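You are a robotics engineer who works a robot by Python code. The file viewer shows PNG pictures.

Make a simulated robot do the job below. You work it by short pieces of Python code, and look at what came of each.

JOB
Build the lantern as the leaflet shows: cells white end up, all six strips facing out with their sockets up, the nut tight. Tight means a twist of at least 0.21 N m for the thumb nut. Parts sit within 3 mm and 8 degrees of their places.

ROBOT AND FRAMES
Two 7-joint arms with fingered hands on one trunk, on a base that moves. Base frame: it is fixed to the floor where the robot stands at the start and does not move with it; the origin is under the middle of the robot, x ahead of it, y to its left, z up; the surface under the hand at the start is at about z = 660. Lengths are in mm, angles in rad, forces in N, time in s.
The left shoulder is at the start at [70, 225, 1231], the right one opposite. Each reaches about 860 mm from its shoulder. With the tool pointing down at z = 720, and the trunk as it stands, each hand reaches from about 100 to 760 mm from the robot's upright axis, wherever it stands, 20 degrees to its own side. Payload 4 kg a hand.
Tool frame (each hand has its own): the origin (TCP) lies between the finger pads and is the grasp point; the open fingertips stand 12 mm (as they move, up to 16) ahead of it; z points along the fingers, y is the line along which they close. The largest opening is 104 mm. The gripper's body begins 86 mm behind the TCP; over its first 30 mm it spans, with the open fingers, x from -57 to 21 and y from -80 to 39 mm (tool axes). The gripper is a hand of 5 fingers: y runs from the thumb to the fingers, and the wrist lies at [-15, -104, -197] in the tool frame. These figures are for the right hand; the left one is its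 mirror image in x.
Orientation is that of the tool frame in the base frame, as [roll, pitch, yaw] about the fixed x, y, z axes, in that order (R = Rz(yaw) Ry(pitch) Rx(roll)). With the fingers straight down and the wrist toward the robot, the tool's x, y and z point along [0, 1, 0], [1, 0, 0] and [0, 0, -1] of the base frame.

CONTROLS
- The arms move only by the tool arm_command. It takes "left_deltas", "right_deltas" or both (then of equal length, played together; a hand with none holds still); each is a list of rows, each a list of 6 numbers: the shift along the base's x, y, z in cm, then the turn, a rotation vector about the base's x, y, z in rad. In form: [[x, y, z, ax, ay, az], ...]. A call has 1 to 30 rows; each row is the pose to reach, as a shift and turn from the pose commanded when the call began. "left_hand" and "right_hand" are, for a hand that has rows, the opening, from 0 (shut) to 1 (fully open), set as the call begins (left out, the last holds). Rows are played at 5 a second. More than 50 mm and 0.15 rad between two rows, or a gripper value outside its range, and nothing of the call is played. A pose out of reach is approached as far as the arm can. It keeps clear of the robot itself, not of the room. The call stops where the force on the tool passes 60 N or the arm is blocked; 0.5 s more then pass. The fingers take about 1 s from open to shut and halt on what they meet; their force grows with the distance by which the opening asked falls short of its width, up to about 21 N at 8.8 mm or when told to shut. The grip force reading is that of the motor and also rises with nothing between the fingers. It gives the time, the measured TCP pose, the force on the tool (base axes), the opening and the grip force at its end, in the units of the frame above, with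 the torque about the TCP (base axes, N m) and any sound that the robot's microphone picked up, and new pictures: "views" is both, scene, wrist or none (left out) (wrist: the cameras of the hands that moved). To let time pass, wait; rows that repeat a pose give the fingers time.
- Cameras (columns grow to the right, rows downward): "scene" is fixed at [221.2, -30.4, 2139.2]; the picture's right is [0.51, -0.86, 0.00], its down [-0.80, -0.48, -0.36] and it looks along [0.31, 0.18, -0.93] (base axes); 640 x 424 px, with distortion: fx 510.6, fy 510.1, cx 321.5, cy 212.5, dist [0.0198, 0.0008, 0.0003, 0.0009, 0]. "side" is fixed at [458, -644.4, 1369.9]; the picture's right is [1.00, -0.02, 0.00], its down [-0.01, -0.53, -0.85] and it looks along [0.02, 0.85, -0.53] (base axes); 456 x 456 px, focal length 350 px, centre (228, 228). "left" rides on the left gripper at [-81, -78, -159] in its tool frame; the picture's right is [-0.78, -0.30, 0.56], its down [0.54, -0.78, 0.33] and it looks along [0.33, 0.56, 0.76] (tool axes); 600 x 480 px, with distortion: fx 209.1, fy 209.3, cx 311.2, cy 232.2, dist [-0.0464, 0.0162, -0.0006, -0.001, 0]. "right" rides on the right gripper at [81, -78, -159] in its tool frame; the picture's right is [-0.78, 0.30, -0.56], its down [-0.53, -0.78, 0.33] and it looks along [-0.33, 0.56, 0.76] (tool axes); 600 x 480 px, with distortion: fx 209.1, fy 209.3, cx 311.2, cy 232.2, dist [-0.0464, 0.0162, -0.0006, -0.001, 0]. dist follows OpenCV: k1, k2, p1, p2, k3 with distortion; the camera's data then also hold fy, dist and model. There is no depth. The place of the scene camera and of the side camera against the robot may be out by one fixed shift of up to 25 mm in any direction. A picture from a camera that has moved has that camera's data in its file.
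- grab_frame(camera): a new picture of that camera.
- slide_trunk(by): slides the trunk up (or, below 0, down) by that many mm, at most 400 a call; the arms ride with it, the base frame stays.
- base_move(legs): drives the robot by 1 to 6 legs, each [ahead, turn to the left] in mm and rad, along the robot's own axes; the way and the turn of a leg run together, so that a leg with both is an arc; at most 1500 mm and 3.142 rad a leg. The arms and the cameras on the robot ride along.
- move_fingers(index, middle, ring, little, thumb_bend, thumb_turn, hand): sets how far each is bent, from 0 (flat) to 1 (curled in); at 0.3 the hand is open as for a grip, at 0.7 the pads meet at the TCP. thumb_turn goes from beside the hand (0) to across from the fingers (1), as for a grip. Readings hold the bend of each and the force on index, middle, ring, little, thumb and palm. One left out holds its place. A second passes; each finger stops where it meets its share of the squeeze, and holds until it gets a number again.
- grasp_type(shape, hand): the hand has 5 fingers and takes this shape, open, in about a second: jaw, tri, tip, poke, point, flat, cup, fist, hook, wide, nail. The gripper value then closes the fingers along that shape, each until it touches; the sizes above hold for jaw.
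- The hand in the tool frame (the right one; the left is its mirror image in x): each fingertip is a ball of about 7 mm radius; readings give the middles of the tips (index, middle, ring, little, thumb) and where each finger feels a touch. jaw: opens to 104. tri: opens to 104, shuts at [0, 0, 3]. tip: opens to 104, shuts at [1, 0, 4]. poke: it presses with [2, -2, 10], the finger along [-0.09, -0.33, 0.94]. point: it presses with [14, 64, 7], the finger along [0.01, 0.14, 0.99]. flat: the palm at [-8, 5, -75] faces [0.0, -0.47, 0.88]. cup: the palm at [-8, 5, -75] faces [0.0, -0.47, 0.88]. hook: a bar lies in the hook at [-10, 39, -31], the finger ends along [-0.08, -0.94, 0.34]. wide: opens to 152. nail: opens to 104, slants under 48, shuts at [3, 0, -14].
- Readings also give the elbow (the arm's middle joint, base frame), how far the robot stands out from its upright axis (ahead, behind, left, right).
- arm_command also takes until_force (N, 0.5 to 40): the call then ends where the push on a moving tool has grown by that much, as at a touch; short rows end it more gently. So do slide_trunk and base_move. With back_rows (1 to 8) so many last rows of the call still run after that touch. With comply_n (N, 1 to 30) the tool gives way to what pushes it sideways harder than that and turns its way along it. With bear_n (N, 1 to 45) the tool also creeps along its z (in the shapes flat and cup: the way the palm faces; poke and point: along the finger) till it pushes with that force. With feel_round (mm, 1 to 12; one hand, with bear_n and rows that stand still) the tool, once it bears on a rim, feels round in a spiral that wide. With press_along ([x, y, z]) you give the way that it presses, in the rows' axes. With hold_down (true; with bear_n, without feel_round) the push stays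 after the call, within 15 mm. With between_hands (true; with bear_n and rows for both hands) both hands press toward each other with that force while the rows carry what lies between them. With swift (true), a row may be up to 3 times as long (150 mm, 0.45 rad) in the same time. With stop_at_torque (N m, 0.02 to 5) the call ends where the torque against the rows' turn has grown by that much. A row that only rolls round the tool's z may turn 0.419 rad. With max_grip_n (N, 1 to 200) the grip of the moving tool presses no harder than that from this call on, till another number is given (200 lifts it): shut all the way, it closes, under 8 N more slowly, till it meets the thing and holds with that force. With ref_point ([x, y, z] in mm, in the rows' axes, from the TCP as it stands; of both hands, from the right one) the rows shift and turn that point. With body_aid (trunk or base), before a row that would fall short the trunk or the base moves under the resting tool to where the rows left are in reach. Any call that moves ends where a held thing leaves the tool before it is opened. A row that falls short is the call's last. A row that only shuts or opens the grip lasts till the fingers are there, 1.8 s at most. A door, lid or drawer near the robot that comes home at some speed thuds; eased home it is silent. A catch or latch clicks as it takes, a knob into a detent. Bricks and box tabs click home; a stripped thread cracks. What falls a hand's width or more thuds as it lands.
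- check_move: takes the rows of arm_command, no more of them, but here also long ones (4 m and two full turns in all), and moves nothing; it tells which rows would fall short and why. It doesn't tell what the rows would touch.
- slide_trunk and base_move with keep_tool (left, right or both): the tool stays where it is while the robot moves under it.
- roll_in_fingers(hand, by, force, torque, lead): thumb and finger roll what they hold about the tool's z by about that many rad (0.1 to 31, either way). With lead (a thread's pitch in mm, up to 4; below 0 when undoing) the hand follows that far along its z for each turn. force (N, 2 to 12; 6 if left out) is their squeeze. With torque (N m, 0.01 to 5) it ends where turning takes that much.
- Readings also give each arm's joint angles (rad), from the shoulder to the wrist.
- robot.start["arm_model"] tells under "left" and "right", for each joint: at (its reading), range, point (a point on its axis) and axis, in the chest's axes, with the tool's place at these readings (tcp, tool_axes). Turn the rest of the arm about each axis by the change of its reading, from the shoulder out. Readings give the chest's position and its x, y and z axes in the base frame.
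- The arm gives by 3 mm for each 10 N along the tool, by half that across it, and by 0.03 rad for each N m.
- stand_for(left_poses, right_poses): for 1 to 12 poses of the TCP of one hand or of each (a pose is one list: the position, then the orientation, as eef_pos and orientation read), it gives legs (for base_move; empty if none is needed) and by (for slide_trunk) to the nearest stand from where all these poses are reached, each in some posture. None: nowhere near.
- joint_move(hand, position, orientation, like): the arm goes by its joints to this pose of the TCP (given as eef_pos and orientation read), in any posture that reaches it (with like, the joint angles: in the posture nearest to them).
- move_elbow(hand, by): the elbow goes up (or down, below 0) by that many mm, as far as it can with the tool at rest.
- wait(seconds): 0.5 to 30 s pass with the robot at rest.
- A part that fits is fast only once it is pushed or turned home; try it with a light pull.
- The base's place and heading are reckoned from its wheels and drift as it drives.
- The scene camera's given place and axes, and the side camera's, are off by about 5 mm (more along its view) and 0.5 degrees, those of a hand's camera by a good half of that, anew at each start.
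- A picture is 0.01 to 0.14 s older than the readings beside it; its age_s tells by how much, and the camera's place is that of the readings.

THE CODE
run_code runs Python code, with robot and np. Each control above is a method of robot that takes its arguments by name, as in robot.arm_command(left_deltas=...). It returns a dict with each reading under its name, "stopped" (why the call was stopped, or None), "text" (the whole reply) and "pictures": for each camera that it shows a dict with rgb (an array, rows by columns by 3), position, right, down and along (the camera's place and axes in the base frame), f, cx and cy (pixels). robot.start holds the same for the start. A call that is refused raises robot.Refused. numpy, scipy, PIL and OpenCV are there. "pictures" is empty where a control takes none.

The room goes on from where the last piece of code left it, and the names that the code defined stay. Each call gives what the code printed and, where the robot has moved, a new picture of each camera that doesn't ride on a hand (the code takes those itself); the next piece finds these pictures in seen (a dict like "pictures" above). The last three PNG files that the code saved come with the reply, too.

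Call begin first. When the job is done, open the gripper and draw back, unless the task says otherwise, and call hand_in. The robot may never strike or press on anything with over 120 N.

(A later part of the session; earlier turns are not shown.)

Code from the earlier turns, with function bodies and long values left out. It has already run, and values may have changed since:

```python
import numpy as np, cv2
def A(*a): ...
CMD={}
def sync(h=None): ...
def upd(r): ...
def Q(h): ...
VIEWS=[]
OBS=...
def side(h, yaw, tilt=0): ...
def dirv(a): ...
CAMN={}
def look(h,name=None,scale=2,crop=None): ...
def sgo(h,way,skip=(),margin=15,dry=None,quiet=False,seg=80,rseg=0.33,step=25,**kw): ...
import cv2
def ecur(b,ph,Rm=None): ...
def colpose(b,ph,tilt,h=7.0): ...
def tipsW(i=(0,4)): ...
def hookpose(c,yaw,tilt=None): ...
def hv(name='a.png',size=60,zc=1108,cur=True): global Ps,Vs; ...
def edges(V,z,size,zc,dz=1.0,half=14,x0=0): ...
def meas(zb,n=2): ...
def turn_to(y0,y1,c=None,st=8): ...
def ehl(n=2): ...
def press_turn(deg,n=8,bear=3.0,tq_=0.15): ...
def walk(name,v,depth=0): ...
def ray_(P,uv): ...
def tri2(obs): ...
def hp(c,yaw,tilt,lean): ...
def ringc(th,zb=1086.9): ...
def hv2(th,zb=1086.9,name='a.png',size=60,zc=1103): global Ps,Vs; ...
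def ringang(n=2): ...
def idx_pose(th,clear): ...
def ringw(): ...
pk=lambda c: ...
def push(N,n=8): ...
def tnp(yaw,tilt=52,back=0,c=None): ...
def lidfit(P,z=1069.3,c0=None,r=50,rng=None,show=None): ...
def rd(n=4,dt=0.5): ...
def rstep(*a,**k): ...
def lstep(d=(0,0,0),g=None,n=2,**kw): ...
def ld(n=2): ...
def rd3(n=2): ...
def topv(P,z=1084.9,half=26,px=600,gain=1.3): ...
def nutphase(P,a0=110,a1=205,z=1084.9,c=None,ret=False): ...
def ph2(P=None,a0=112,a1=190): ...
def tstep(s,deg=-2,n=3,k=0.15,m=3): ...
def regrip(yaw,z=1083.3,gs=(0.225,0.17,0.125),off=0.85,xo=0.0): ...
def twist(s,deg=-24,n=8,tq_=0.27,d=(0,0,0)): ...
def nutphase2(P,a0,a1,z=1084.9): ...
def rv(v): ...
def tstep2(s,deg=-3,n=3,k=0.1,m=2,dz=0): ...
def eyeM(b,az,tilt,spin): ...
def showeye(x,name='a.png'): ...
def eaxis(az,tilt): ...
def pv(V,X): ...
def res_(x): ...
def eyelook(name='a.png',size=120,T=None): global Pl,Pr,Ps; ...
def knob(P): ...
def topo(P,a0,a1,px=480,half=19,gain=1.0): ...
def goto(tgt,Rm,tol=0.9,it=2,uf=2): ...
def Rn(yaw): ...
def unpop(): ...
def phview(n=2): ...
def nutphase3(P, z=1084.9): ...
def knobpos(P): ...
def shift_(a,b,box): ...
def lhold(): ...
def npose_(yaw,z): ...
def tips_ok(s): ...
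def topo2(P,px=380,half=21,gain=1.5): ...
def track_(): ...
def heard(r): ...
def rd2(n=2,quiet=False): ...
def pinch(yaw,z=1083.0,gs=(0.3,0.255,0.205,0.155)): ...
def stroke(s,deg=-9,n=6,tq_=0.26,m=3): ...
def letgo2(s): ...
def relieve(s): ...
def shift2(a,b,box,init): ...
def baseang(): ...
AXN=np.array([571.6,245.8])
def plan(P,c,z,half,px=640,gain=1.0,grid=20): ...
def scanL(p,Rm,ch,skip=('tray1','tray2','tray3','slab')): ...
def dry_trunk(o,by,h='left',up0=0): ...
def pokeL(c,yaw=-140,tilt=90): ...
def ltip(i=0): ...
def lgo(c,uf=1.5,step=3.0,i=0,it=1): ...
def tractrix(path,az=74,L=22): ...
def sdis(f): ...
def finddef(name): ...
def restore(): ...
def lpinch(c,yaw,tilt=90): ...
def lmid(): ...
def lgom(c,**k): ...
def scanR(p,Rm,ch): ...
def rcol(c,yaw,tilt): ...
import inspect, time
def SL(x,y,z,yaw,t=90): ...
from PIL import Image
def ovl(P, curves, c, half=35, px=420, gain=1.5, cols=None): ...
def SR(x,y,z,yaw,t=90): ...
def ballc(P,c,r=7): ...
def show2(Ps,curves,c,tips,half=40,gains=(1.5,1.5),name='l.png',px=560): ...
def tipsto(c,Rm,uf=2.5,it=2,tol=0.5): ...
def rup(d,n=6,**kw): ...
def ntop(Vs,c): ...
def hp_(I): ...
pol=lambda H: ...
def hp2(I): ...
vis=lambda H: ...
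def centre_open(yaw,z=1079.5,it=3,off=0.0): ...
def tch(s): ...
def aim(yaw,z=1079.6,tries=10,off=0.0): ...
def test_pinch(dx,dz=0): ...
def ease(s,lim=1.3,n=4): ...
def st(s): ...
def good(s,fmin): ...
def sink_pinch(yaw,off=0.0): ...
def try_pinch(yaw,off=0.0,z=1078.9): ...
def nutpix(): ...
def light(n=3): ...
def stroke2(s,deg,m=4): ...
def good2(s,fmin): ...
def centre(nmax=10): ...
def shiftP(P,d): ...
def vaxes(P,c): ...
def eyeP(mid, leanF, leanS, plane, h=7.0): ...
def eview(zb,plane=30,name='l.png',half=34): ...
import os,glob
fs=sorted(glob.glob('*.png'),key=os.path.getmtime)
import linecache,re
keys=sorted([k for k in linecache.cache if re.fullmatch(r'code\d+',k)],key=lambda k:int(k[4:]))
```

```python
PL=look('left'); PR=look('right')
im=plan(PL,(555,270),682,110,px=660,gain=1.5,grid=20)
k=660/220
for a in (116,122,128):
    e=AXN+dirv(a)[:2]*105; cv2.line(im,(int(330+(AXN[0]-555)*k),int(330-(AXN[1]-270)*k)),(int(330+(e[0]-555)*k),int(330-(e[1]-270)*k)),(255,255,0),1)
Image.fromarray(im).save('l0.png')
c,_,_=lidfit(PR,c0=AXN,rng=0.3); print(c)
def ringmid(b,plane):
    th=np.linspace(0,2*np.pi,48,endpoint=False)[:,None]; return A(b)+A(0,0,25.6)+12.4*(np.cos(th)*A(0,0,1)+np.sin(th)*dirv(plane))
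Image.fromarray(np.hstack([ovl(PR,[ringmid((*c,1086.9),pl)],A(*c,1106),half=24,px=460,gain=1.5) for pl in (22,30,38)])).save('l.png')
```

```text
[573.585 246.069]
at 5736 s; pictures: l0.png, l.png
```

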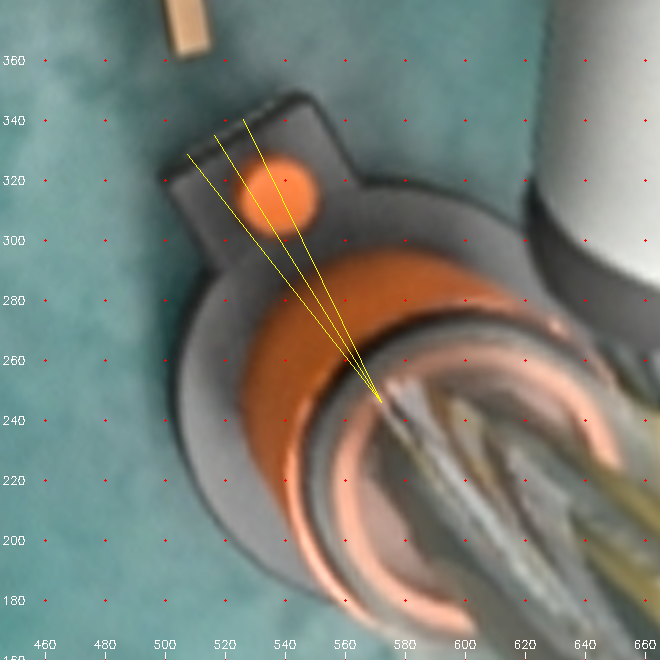

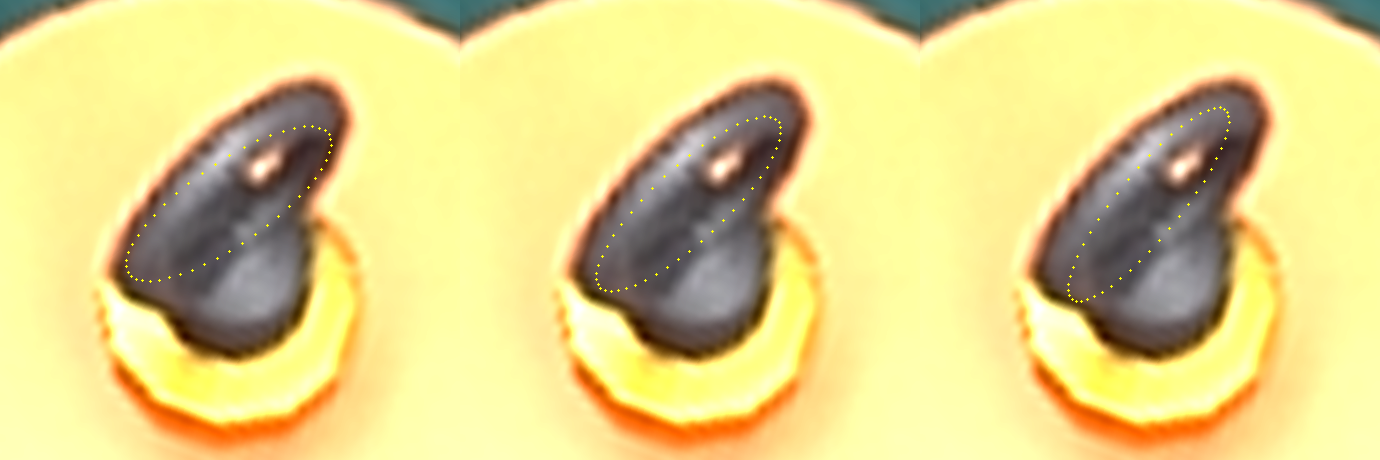

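```python
sync('right'); sync('left')
wayR=[SR(610,150,1165,126,57),SR(600,40,1130,122,55)]
o=sgo('right',wayR,dry=(Q('right'),CMD['right'],None))
if o[3][0]>20: sgo('right',wayR)
wayL=[SL(534,371,990,-60,42),SL(525,375,890,-58,42)]
o=sgo('left',wayL,dry=(Q('left'),CMD['left'],None),seg=50,rseg=0.2)
if o[3][0]>30 and o[4]<0.01:
    sgo('left',wayL,seg=50,rseg=0.2,step=15)
PL=look('left'); print(PL['position'])
Image.fromarray(np.hstack([ovl(PL,[],A(*AXN,1030),half=62,px=800,gain=1.4),ovl(PL,[],A(*AXN,880),half=130,px=800,gain=1.5)])).save('l.png')
```

```text
dry [ 600.   40. 1130.] (71.7, 'rod') 0.0 elbow moves [] [ 1.73  0.44 -1.5   1.33  1.97 -0.92  0.47] elbow [ 372. -348. 1231.] arm/body 205 264
R t=5741 p [599.3, 40.2, 1131.3] F [-0.4, -0.3, 0.8] T [-0.01, 0.01, -0.02] gap 43.3 grip 0.1 ff [0.0, 0.1, 0.0, 0.1, 0.1, 0.1]  
  q [ 1.744  0.443 -1.525  1.333  1.99  -0.911  0.471] elbow [373.7, -348.2, 1238.0] out [674.0, 270.0, 515.0, 418.0] chest z 1182.2 clear (np.float64(144.57595872136434), 'lid')
dry [525. 375. 890.] (53.2, 'lid') 0 elbow moves [] [ 0.17  0.13  0.66  1.92  0.73 -1.4   0.34] elbow [140. 281. 864.] arm/body 65 86
L t=5745 p [525.2, 373.4, 889.3] F [0.1, -0.1, -0.5] T [0.01, -0.03, 0.0] gap 20.1 grip 0.1 ff [0.0, 0.1, 0.0, 0.0, 0.0, 0.1]  
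  q [ 0.098  0.225  0.585  1.913  0.794 -1.319  0.424] elbow [118.8, 310.0, 866.3] out [674.0, 270.0, 508.0, 417.0] chest z 1183.1 clear (np.float64(61.42331242497525), 'lwall')
[ 421.775  387.874 1056.035]
at 5745 s; pictures: scene, side, l.png
```

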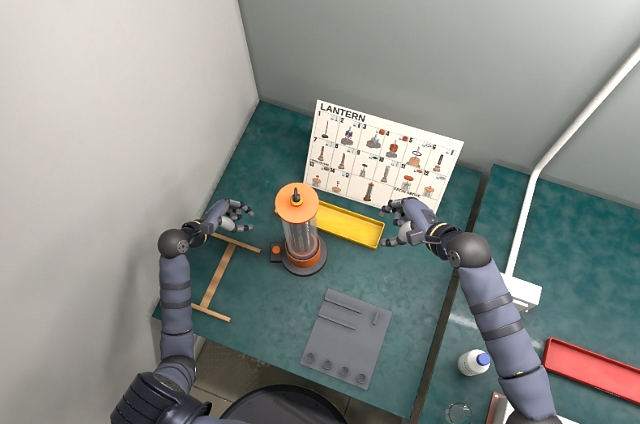

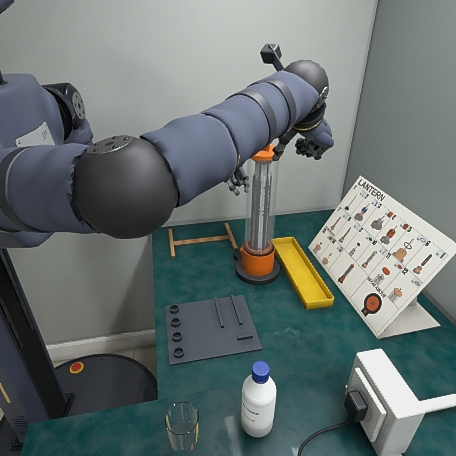

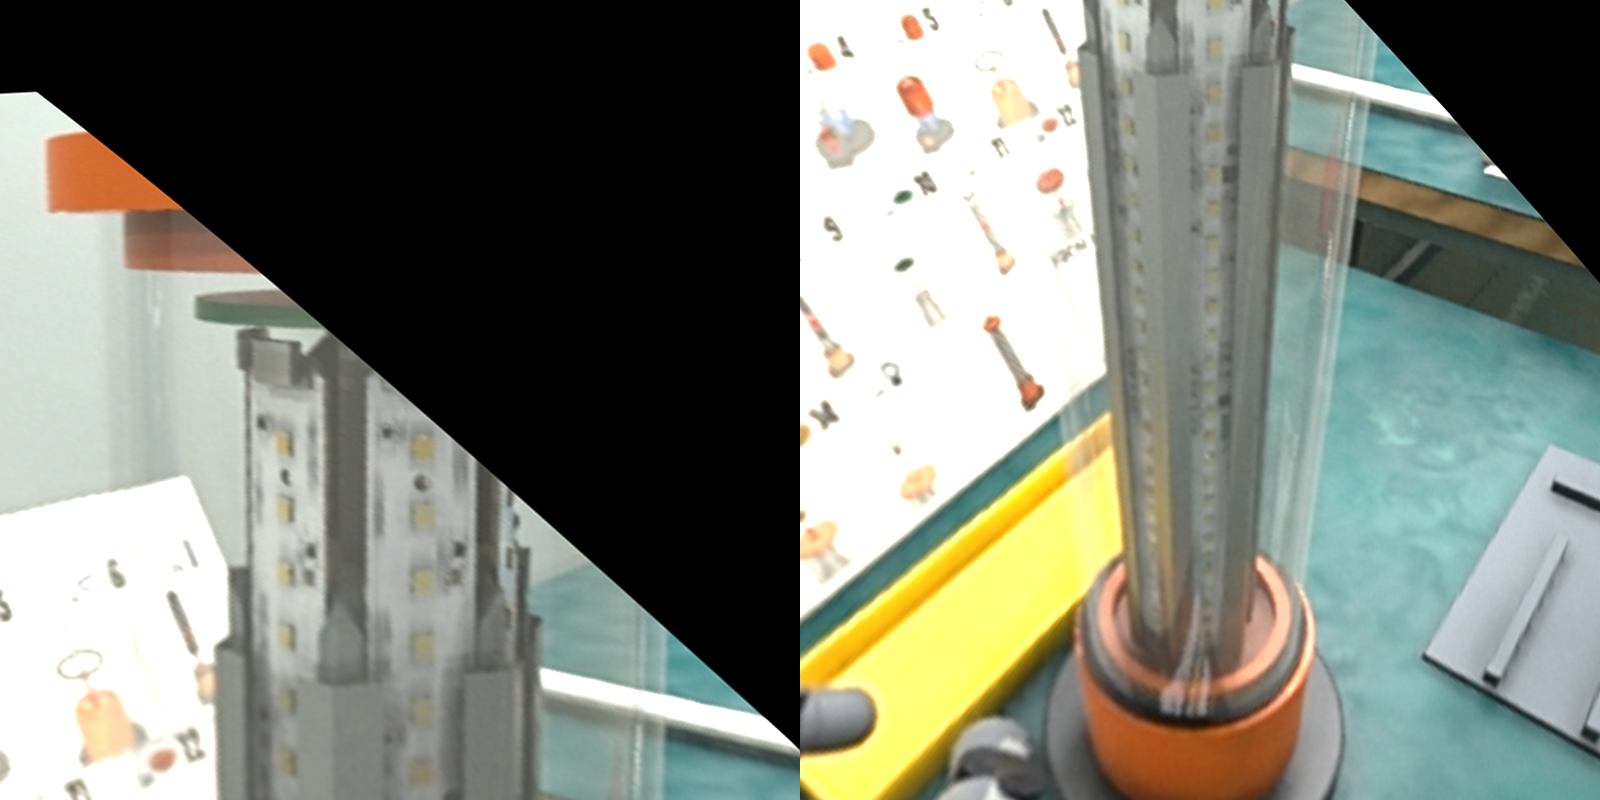

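```python
sync('left'); sync('right')
C=A(420,385,1052); Rl=side('left',-68,22); pl=C-Rl@CAMN['left']; print(pl)
o=sgo('left',[(pl,Rl)],dry=(Q('left'),CMD['left'],None),seg=50,rseg=0.2)
# right camera from the near side
Rr=side('right',118,12); Cr=A(590,-10,1050); pr=Cr-Rr@CAMN['right']; print(pr)
o2=sgo('right',[SR(590,40,1050,120,30),(pr,Rr)],dry=(Q('right'),CMD['right'],None))
if o[3][0]>28 and o[4]<0.01: sgo('left',[(pl,Rl)],seg=50,rseg=0.2,step=12)
if o2[3][0]>28 and o2[4]<0.01: sgo('right',[SR(590,40,1050,120,30),(pr,Rr)],step=15)
PL=look('left'); PR=look('right'); print(PL['position'],PR['position'])
Image.fromarray(np.hstack([ovl(P_,[],A(*AXN,1050),half=85,px=800,gain=1.3) for P_ in (PL,PR)])).save('l.png')
```

```text
[536.789 305.44  917.351]
dry [537. 305. 917.] (5.8, 'lid') 0 elbow moves [] [ 0.14  0.12  0.6   1.83  1.1  -1.31  0.34] elbow [132. 277. 862.] arm/body 79 82
[593.668 149.272 936.961]
dry [594. 149. 937.] (31.3, 'lid') 0.0 elbow moves [] [ 0.99  0.16 -1.17  0.95  2.39 -0.69 -0.1 ] elbow [ 349. -259. 1010.] arm/body 69 194
R t=5750 p [592.6, 151.5, 936.8] F [-0.2, -0.1, 0.7] T [-0.02, 0.01, 0.04] gap 43.3 grip 0.1 ff [0.0, 0.1, 0.0, 0.0, 0.1, 0.0]  
  q [ 0.993  0.157 -1.168  0.948  2.379 -0.691 -0.089] elbow [349.3, -258.3, 1013.5] out [673.0, 270.0, 508.0, 338.0] chest z 1182.8 clear (np.float64(29.683601367064256), 'lid')
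[ 421.464  387.619 1055.485] [ 590.546   -4.552 1047.59 ]
at 5750 s; pictures: scene, side, l.png
```

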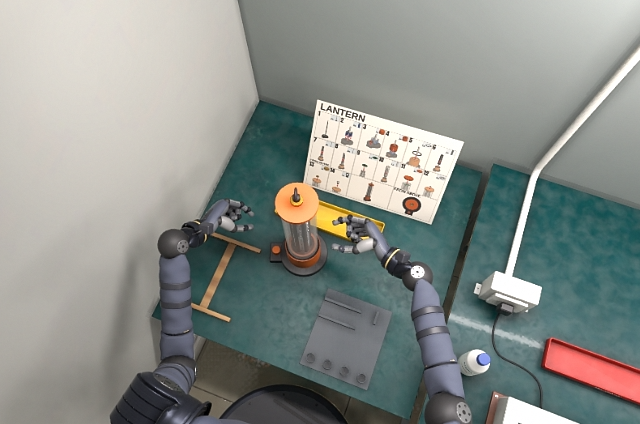

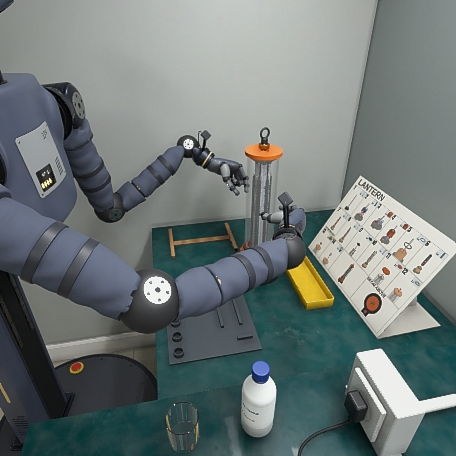

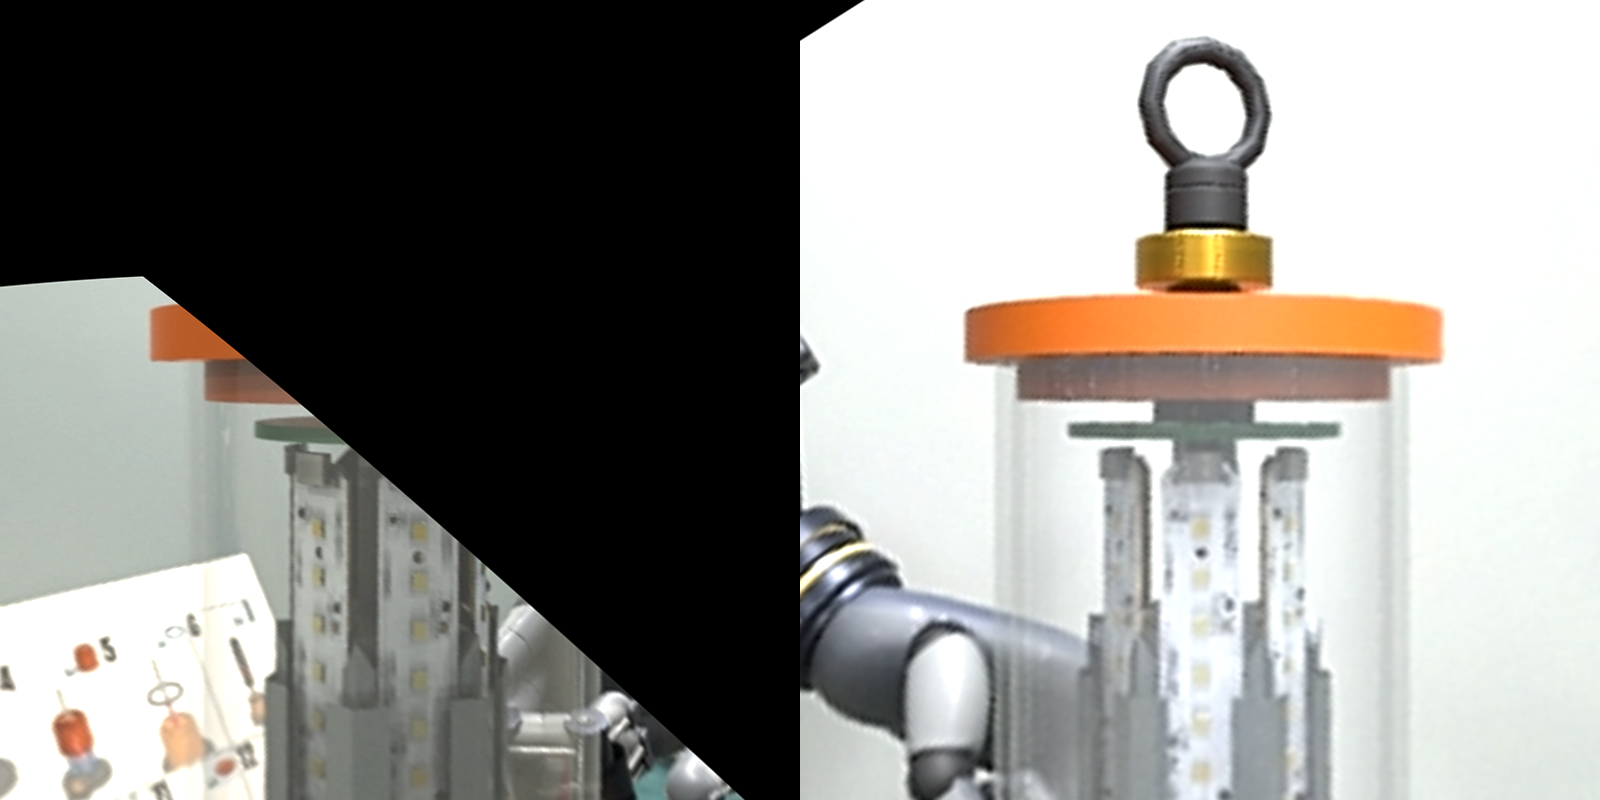

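```python
sync('left'); sync('right')
wayR=[SR(585,90,950,116,20),SR(530,-10,1000,110,40)]
o2=sgo('right',wayR,dry=(Q('right'),CMD['right'],None))
wayL=[SL(480,375,900,-60,50),SL(410,340,880,-70,70)]
o=sgo('left',wayL,dry=(Q('left'),CMD['left'],None),seg=50,rseg=0.2)
if o2[3][0]>25 and o2[4]<0.01: sgo('right',wayR,step=15)
if o[3][0]>30 and o[4]<0.01: sgo('left',wayL,seg=50,rseg=0.2,step=15)
r=robot.arm_command(left_deltas=[[0]*6]*5,right_deltas=[[0]*6]*5,left_hand=0.8,right_hand=0.8); upd(r)
r=robot.wait(seconds=3); upd(r); print(r['text'][-420:])
sc=robot.grab_frame(camera='scene')['pictures']['scene']['rgb']; sd=robot.grab_frame(camera='side')['pictures']['side']['rgb']
s0=robot.start['pictures']; print(list(s0))
up=lambda a,k:np.array(Image.fromarray(a).resize((int(a.shape[1]*k),int(a.shape[0]*k)),Image.BICUBIC))
Image.fromarray(np.hstack([up(s0['scene']['rgb'][80:,140:],1.6),up(sc[80:,140:],1.6)])).save('l0.png')
Image.fromarray(np.hstack([up(s0['side']['rgb'],1.7),up(sd,1.7)])).save('l.png')
```

```text
dry [ 530.  -10. 1000.] (46.3, 'lid') 0.0 elbow moves [] [ 1.6   0.79 -1.81  1.82  1.82 -0.33  0.78] elbow [ 315. -446. 1184.] arm/body 175 285
dry [410. 340. 880.] (63.1, 'lwall') 0 elbow moves [] [-0.16  0.33  0.48  2.32  0.62 -1.56  0.39] elbow [ 38. 340. 875.] arm/body 99 142
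R t=5755 p [530.2, -11.4, 999.4] F [-0.2, -0.6, 0.4] T [-0.04, 0.0, -0.02] gap 43.3 grip 0.0 ff [0.0, 0.1, 0.0, 0.0, 0.1, 0.0]  
  q [ 1.59   0.801 -1.806  1.826  1.833 -0.33   0.754] elbow [312.7, -446.9, 1182.2] out [598.0, 270.0, 508.0, 521.0] chest z 1182.6 clear (np.float64(165.81404426105257), 'bottle')
L t=5758 p [409.7, 340.0, 880.1] F [-0.6, -0.6, 0.1] T [0.0, 0.0, -0.02] gap 20.1 grip 0.0 ff [0.1, 0.0, 0.0, 0.1, 0.1, 0.0]  
  q [-0.161  0.34   0.471  2.327  0.616 -1.56   0.405] elbow [41.8, 344.6, 874.7] out [598.0, 270.0, 430.0, 521.0] chest z 1182.6 clear (np.float64(96.11232287356415), 'lwall')
[-25.1, -6.3, -56.0], [-35.6, -8.3, -62.1], [0.4, -48.8, 3.2]]
right_joint angles: [1.588, 0.801, -1.805, 1.824, 1.836, -0.333, 0.749]
right_elbow: [312.8, -445.7, 1182.6]
trunk travel left (down, up): [-677.0, 263.0]
robot x, y, heading: [0.1, -0.1, -0.0]
stands out: [598.0, 270.0, 430.0, 521.0]
chest position: [0.8, -0.2, 1182.6]
chest axes: [[1.0, 0.0, -0.0001], [0.0, 1.0, 0.0], [0.0001, 0.0, 1.0]]
stops so far: 2
['scene', 'right', 'left', 'side']
at 5763 s; pictures: scene, side, l0.png, l.png
```

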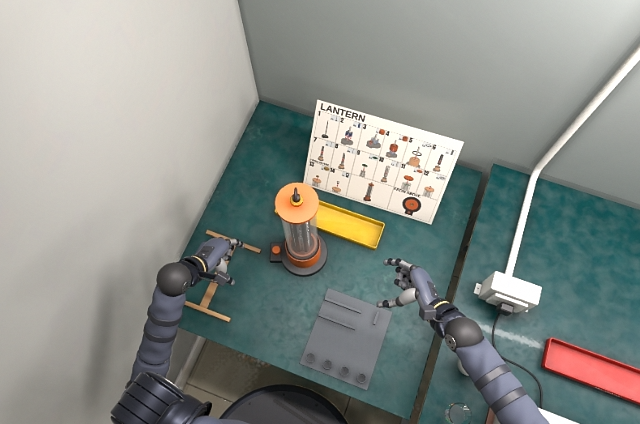

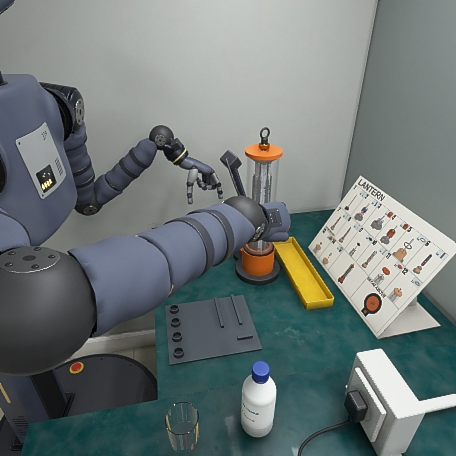

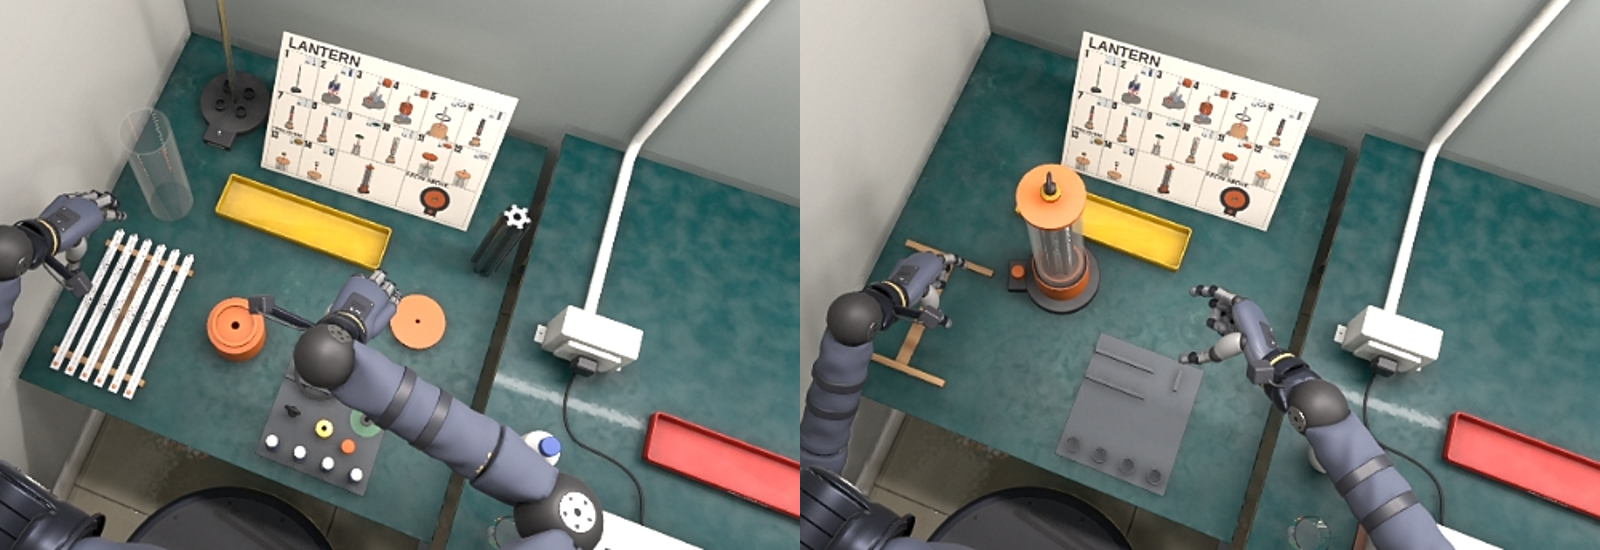

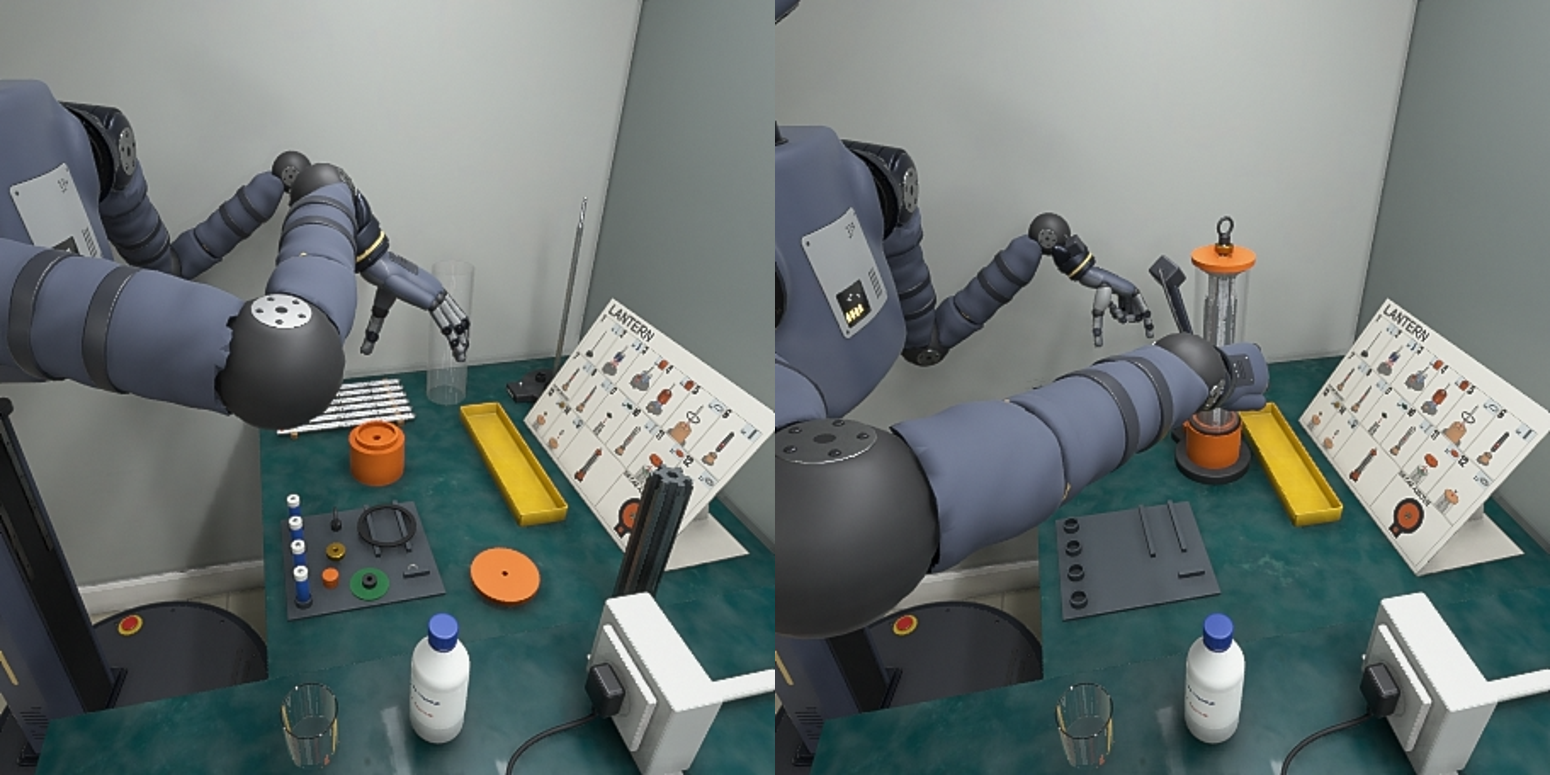

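```python
PR=look('right'); PS=look('side')
Image.fromarray(np.hstack([ovl(PR,[],A(*AXN,1085),half=65,px=560,gain=1.1),ovl(PS,[],A(*AXN,1085),half=65,px=560,gain=1.1),ovl(PR,[],A(*AXN,890),half=270,px=560,gain=1.2)])).save('l.png')
```

```text
at 5763 s; pictures: l.png
```

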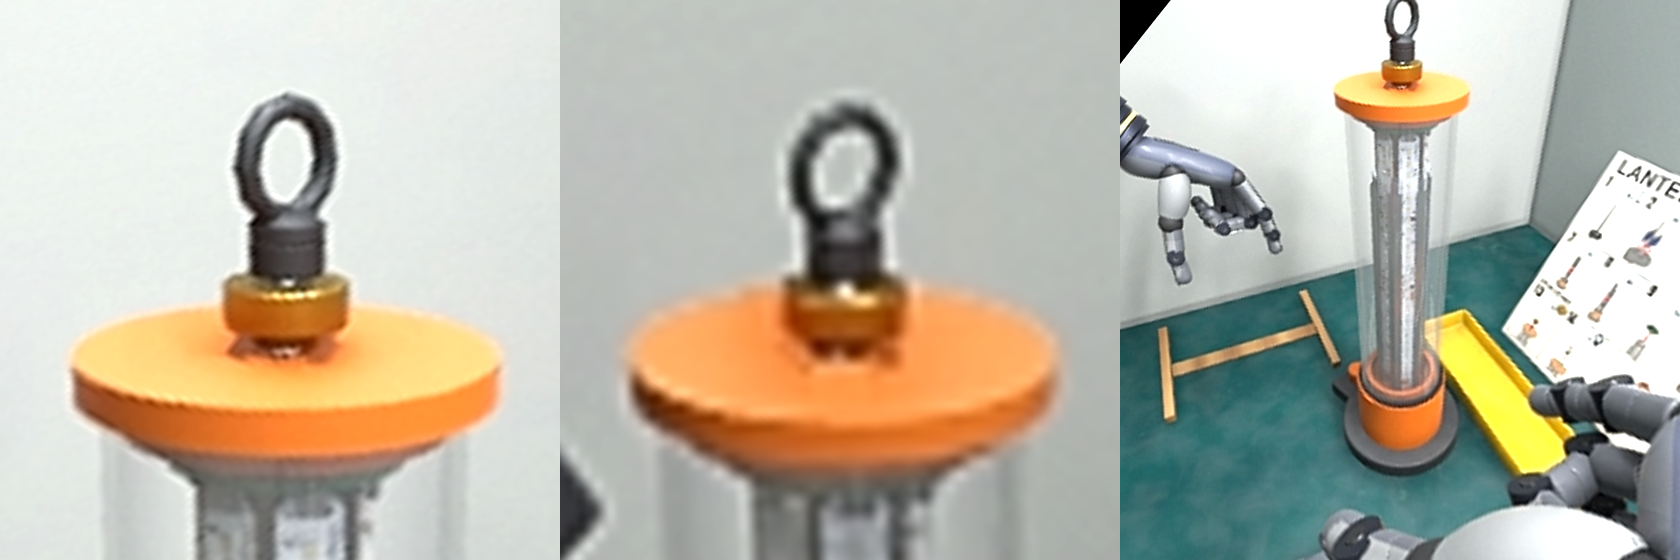

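Request:
hand_in()

```text
Handed in.
```

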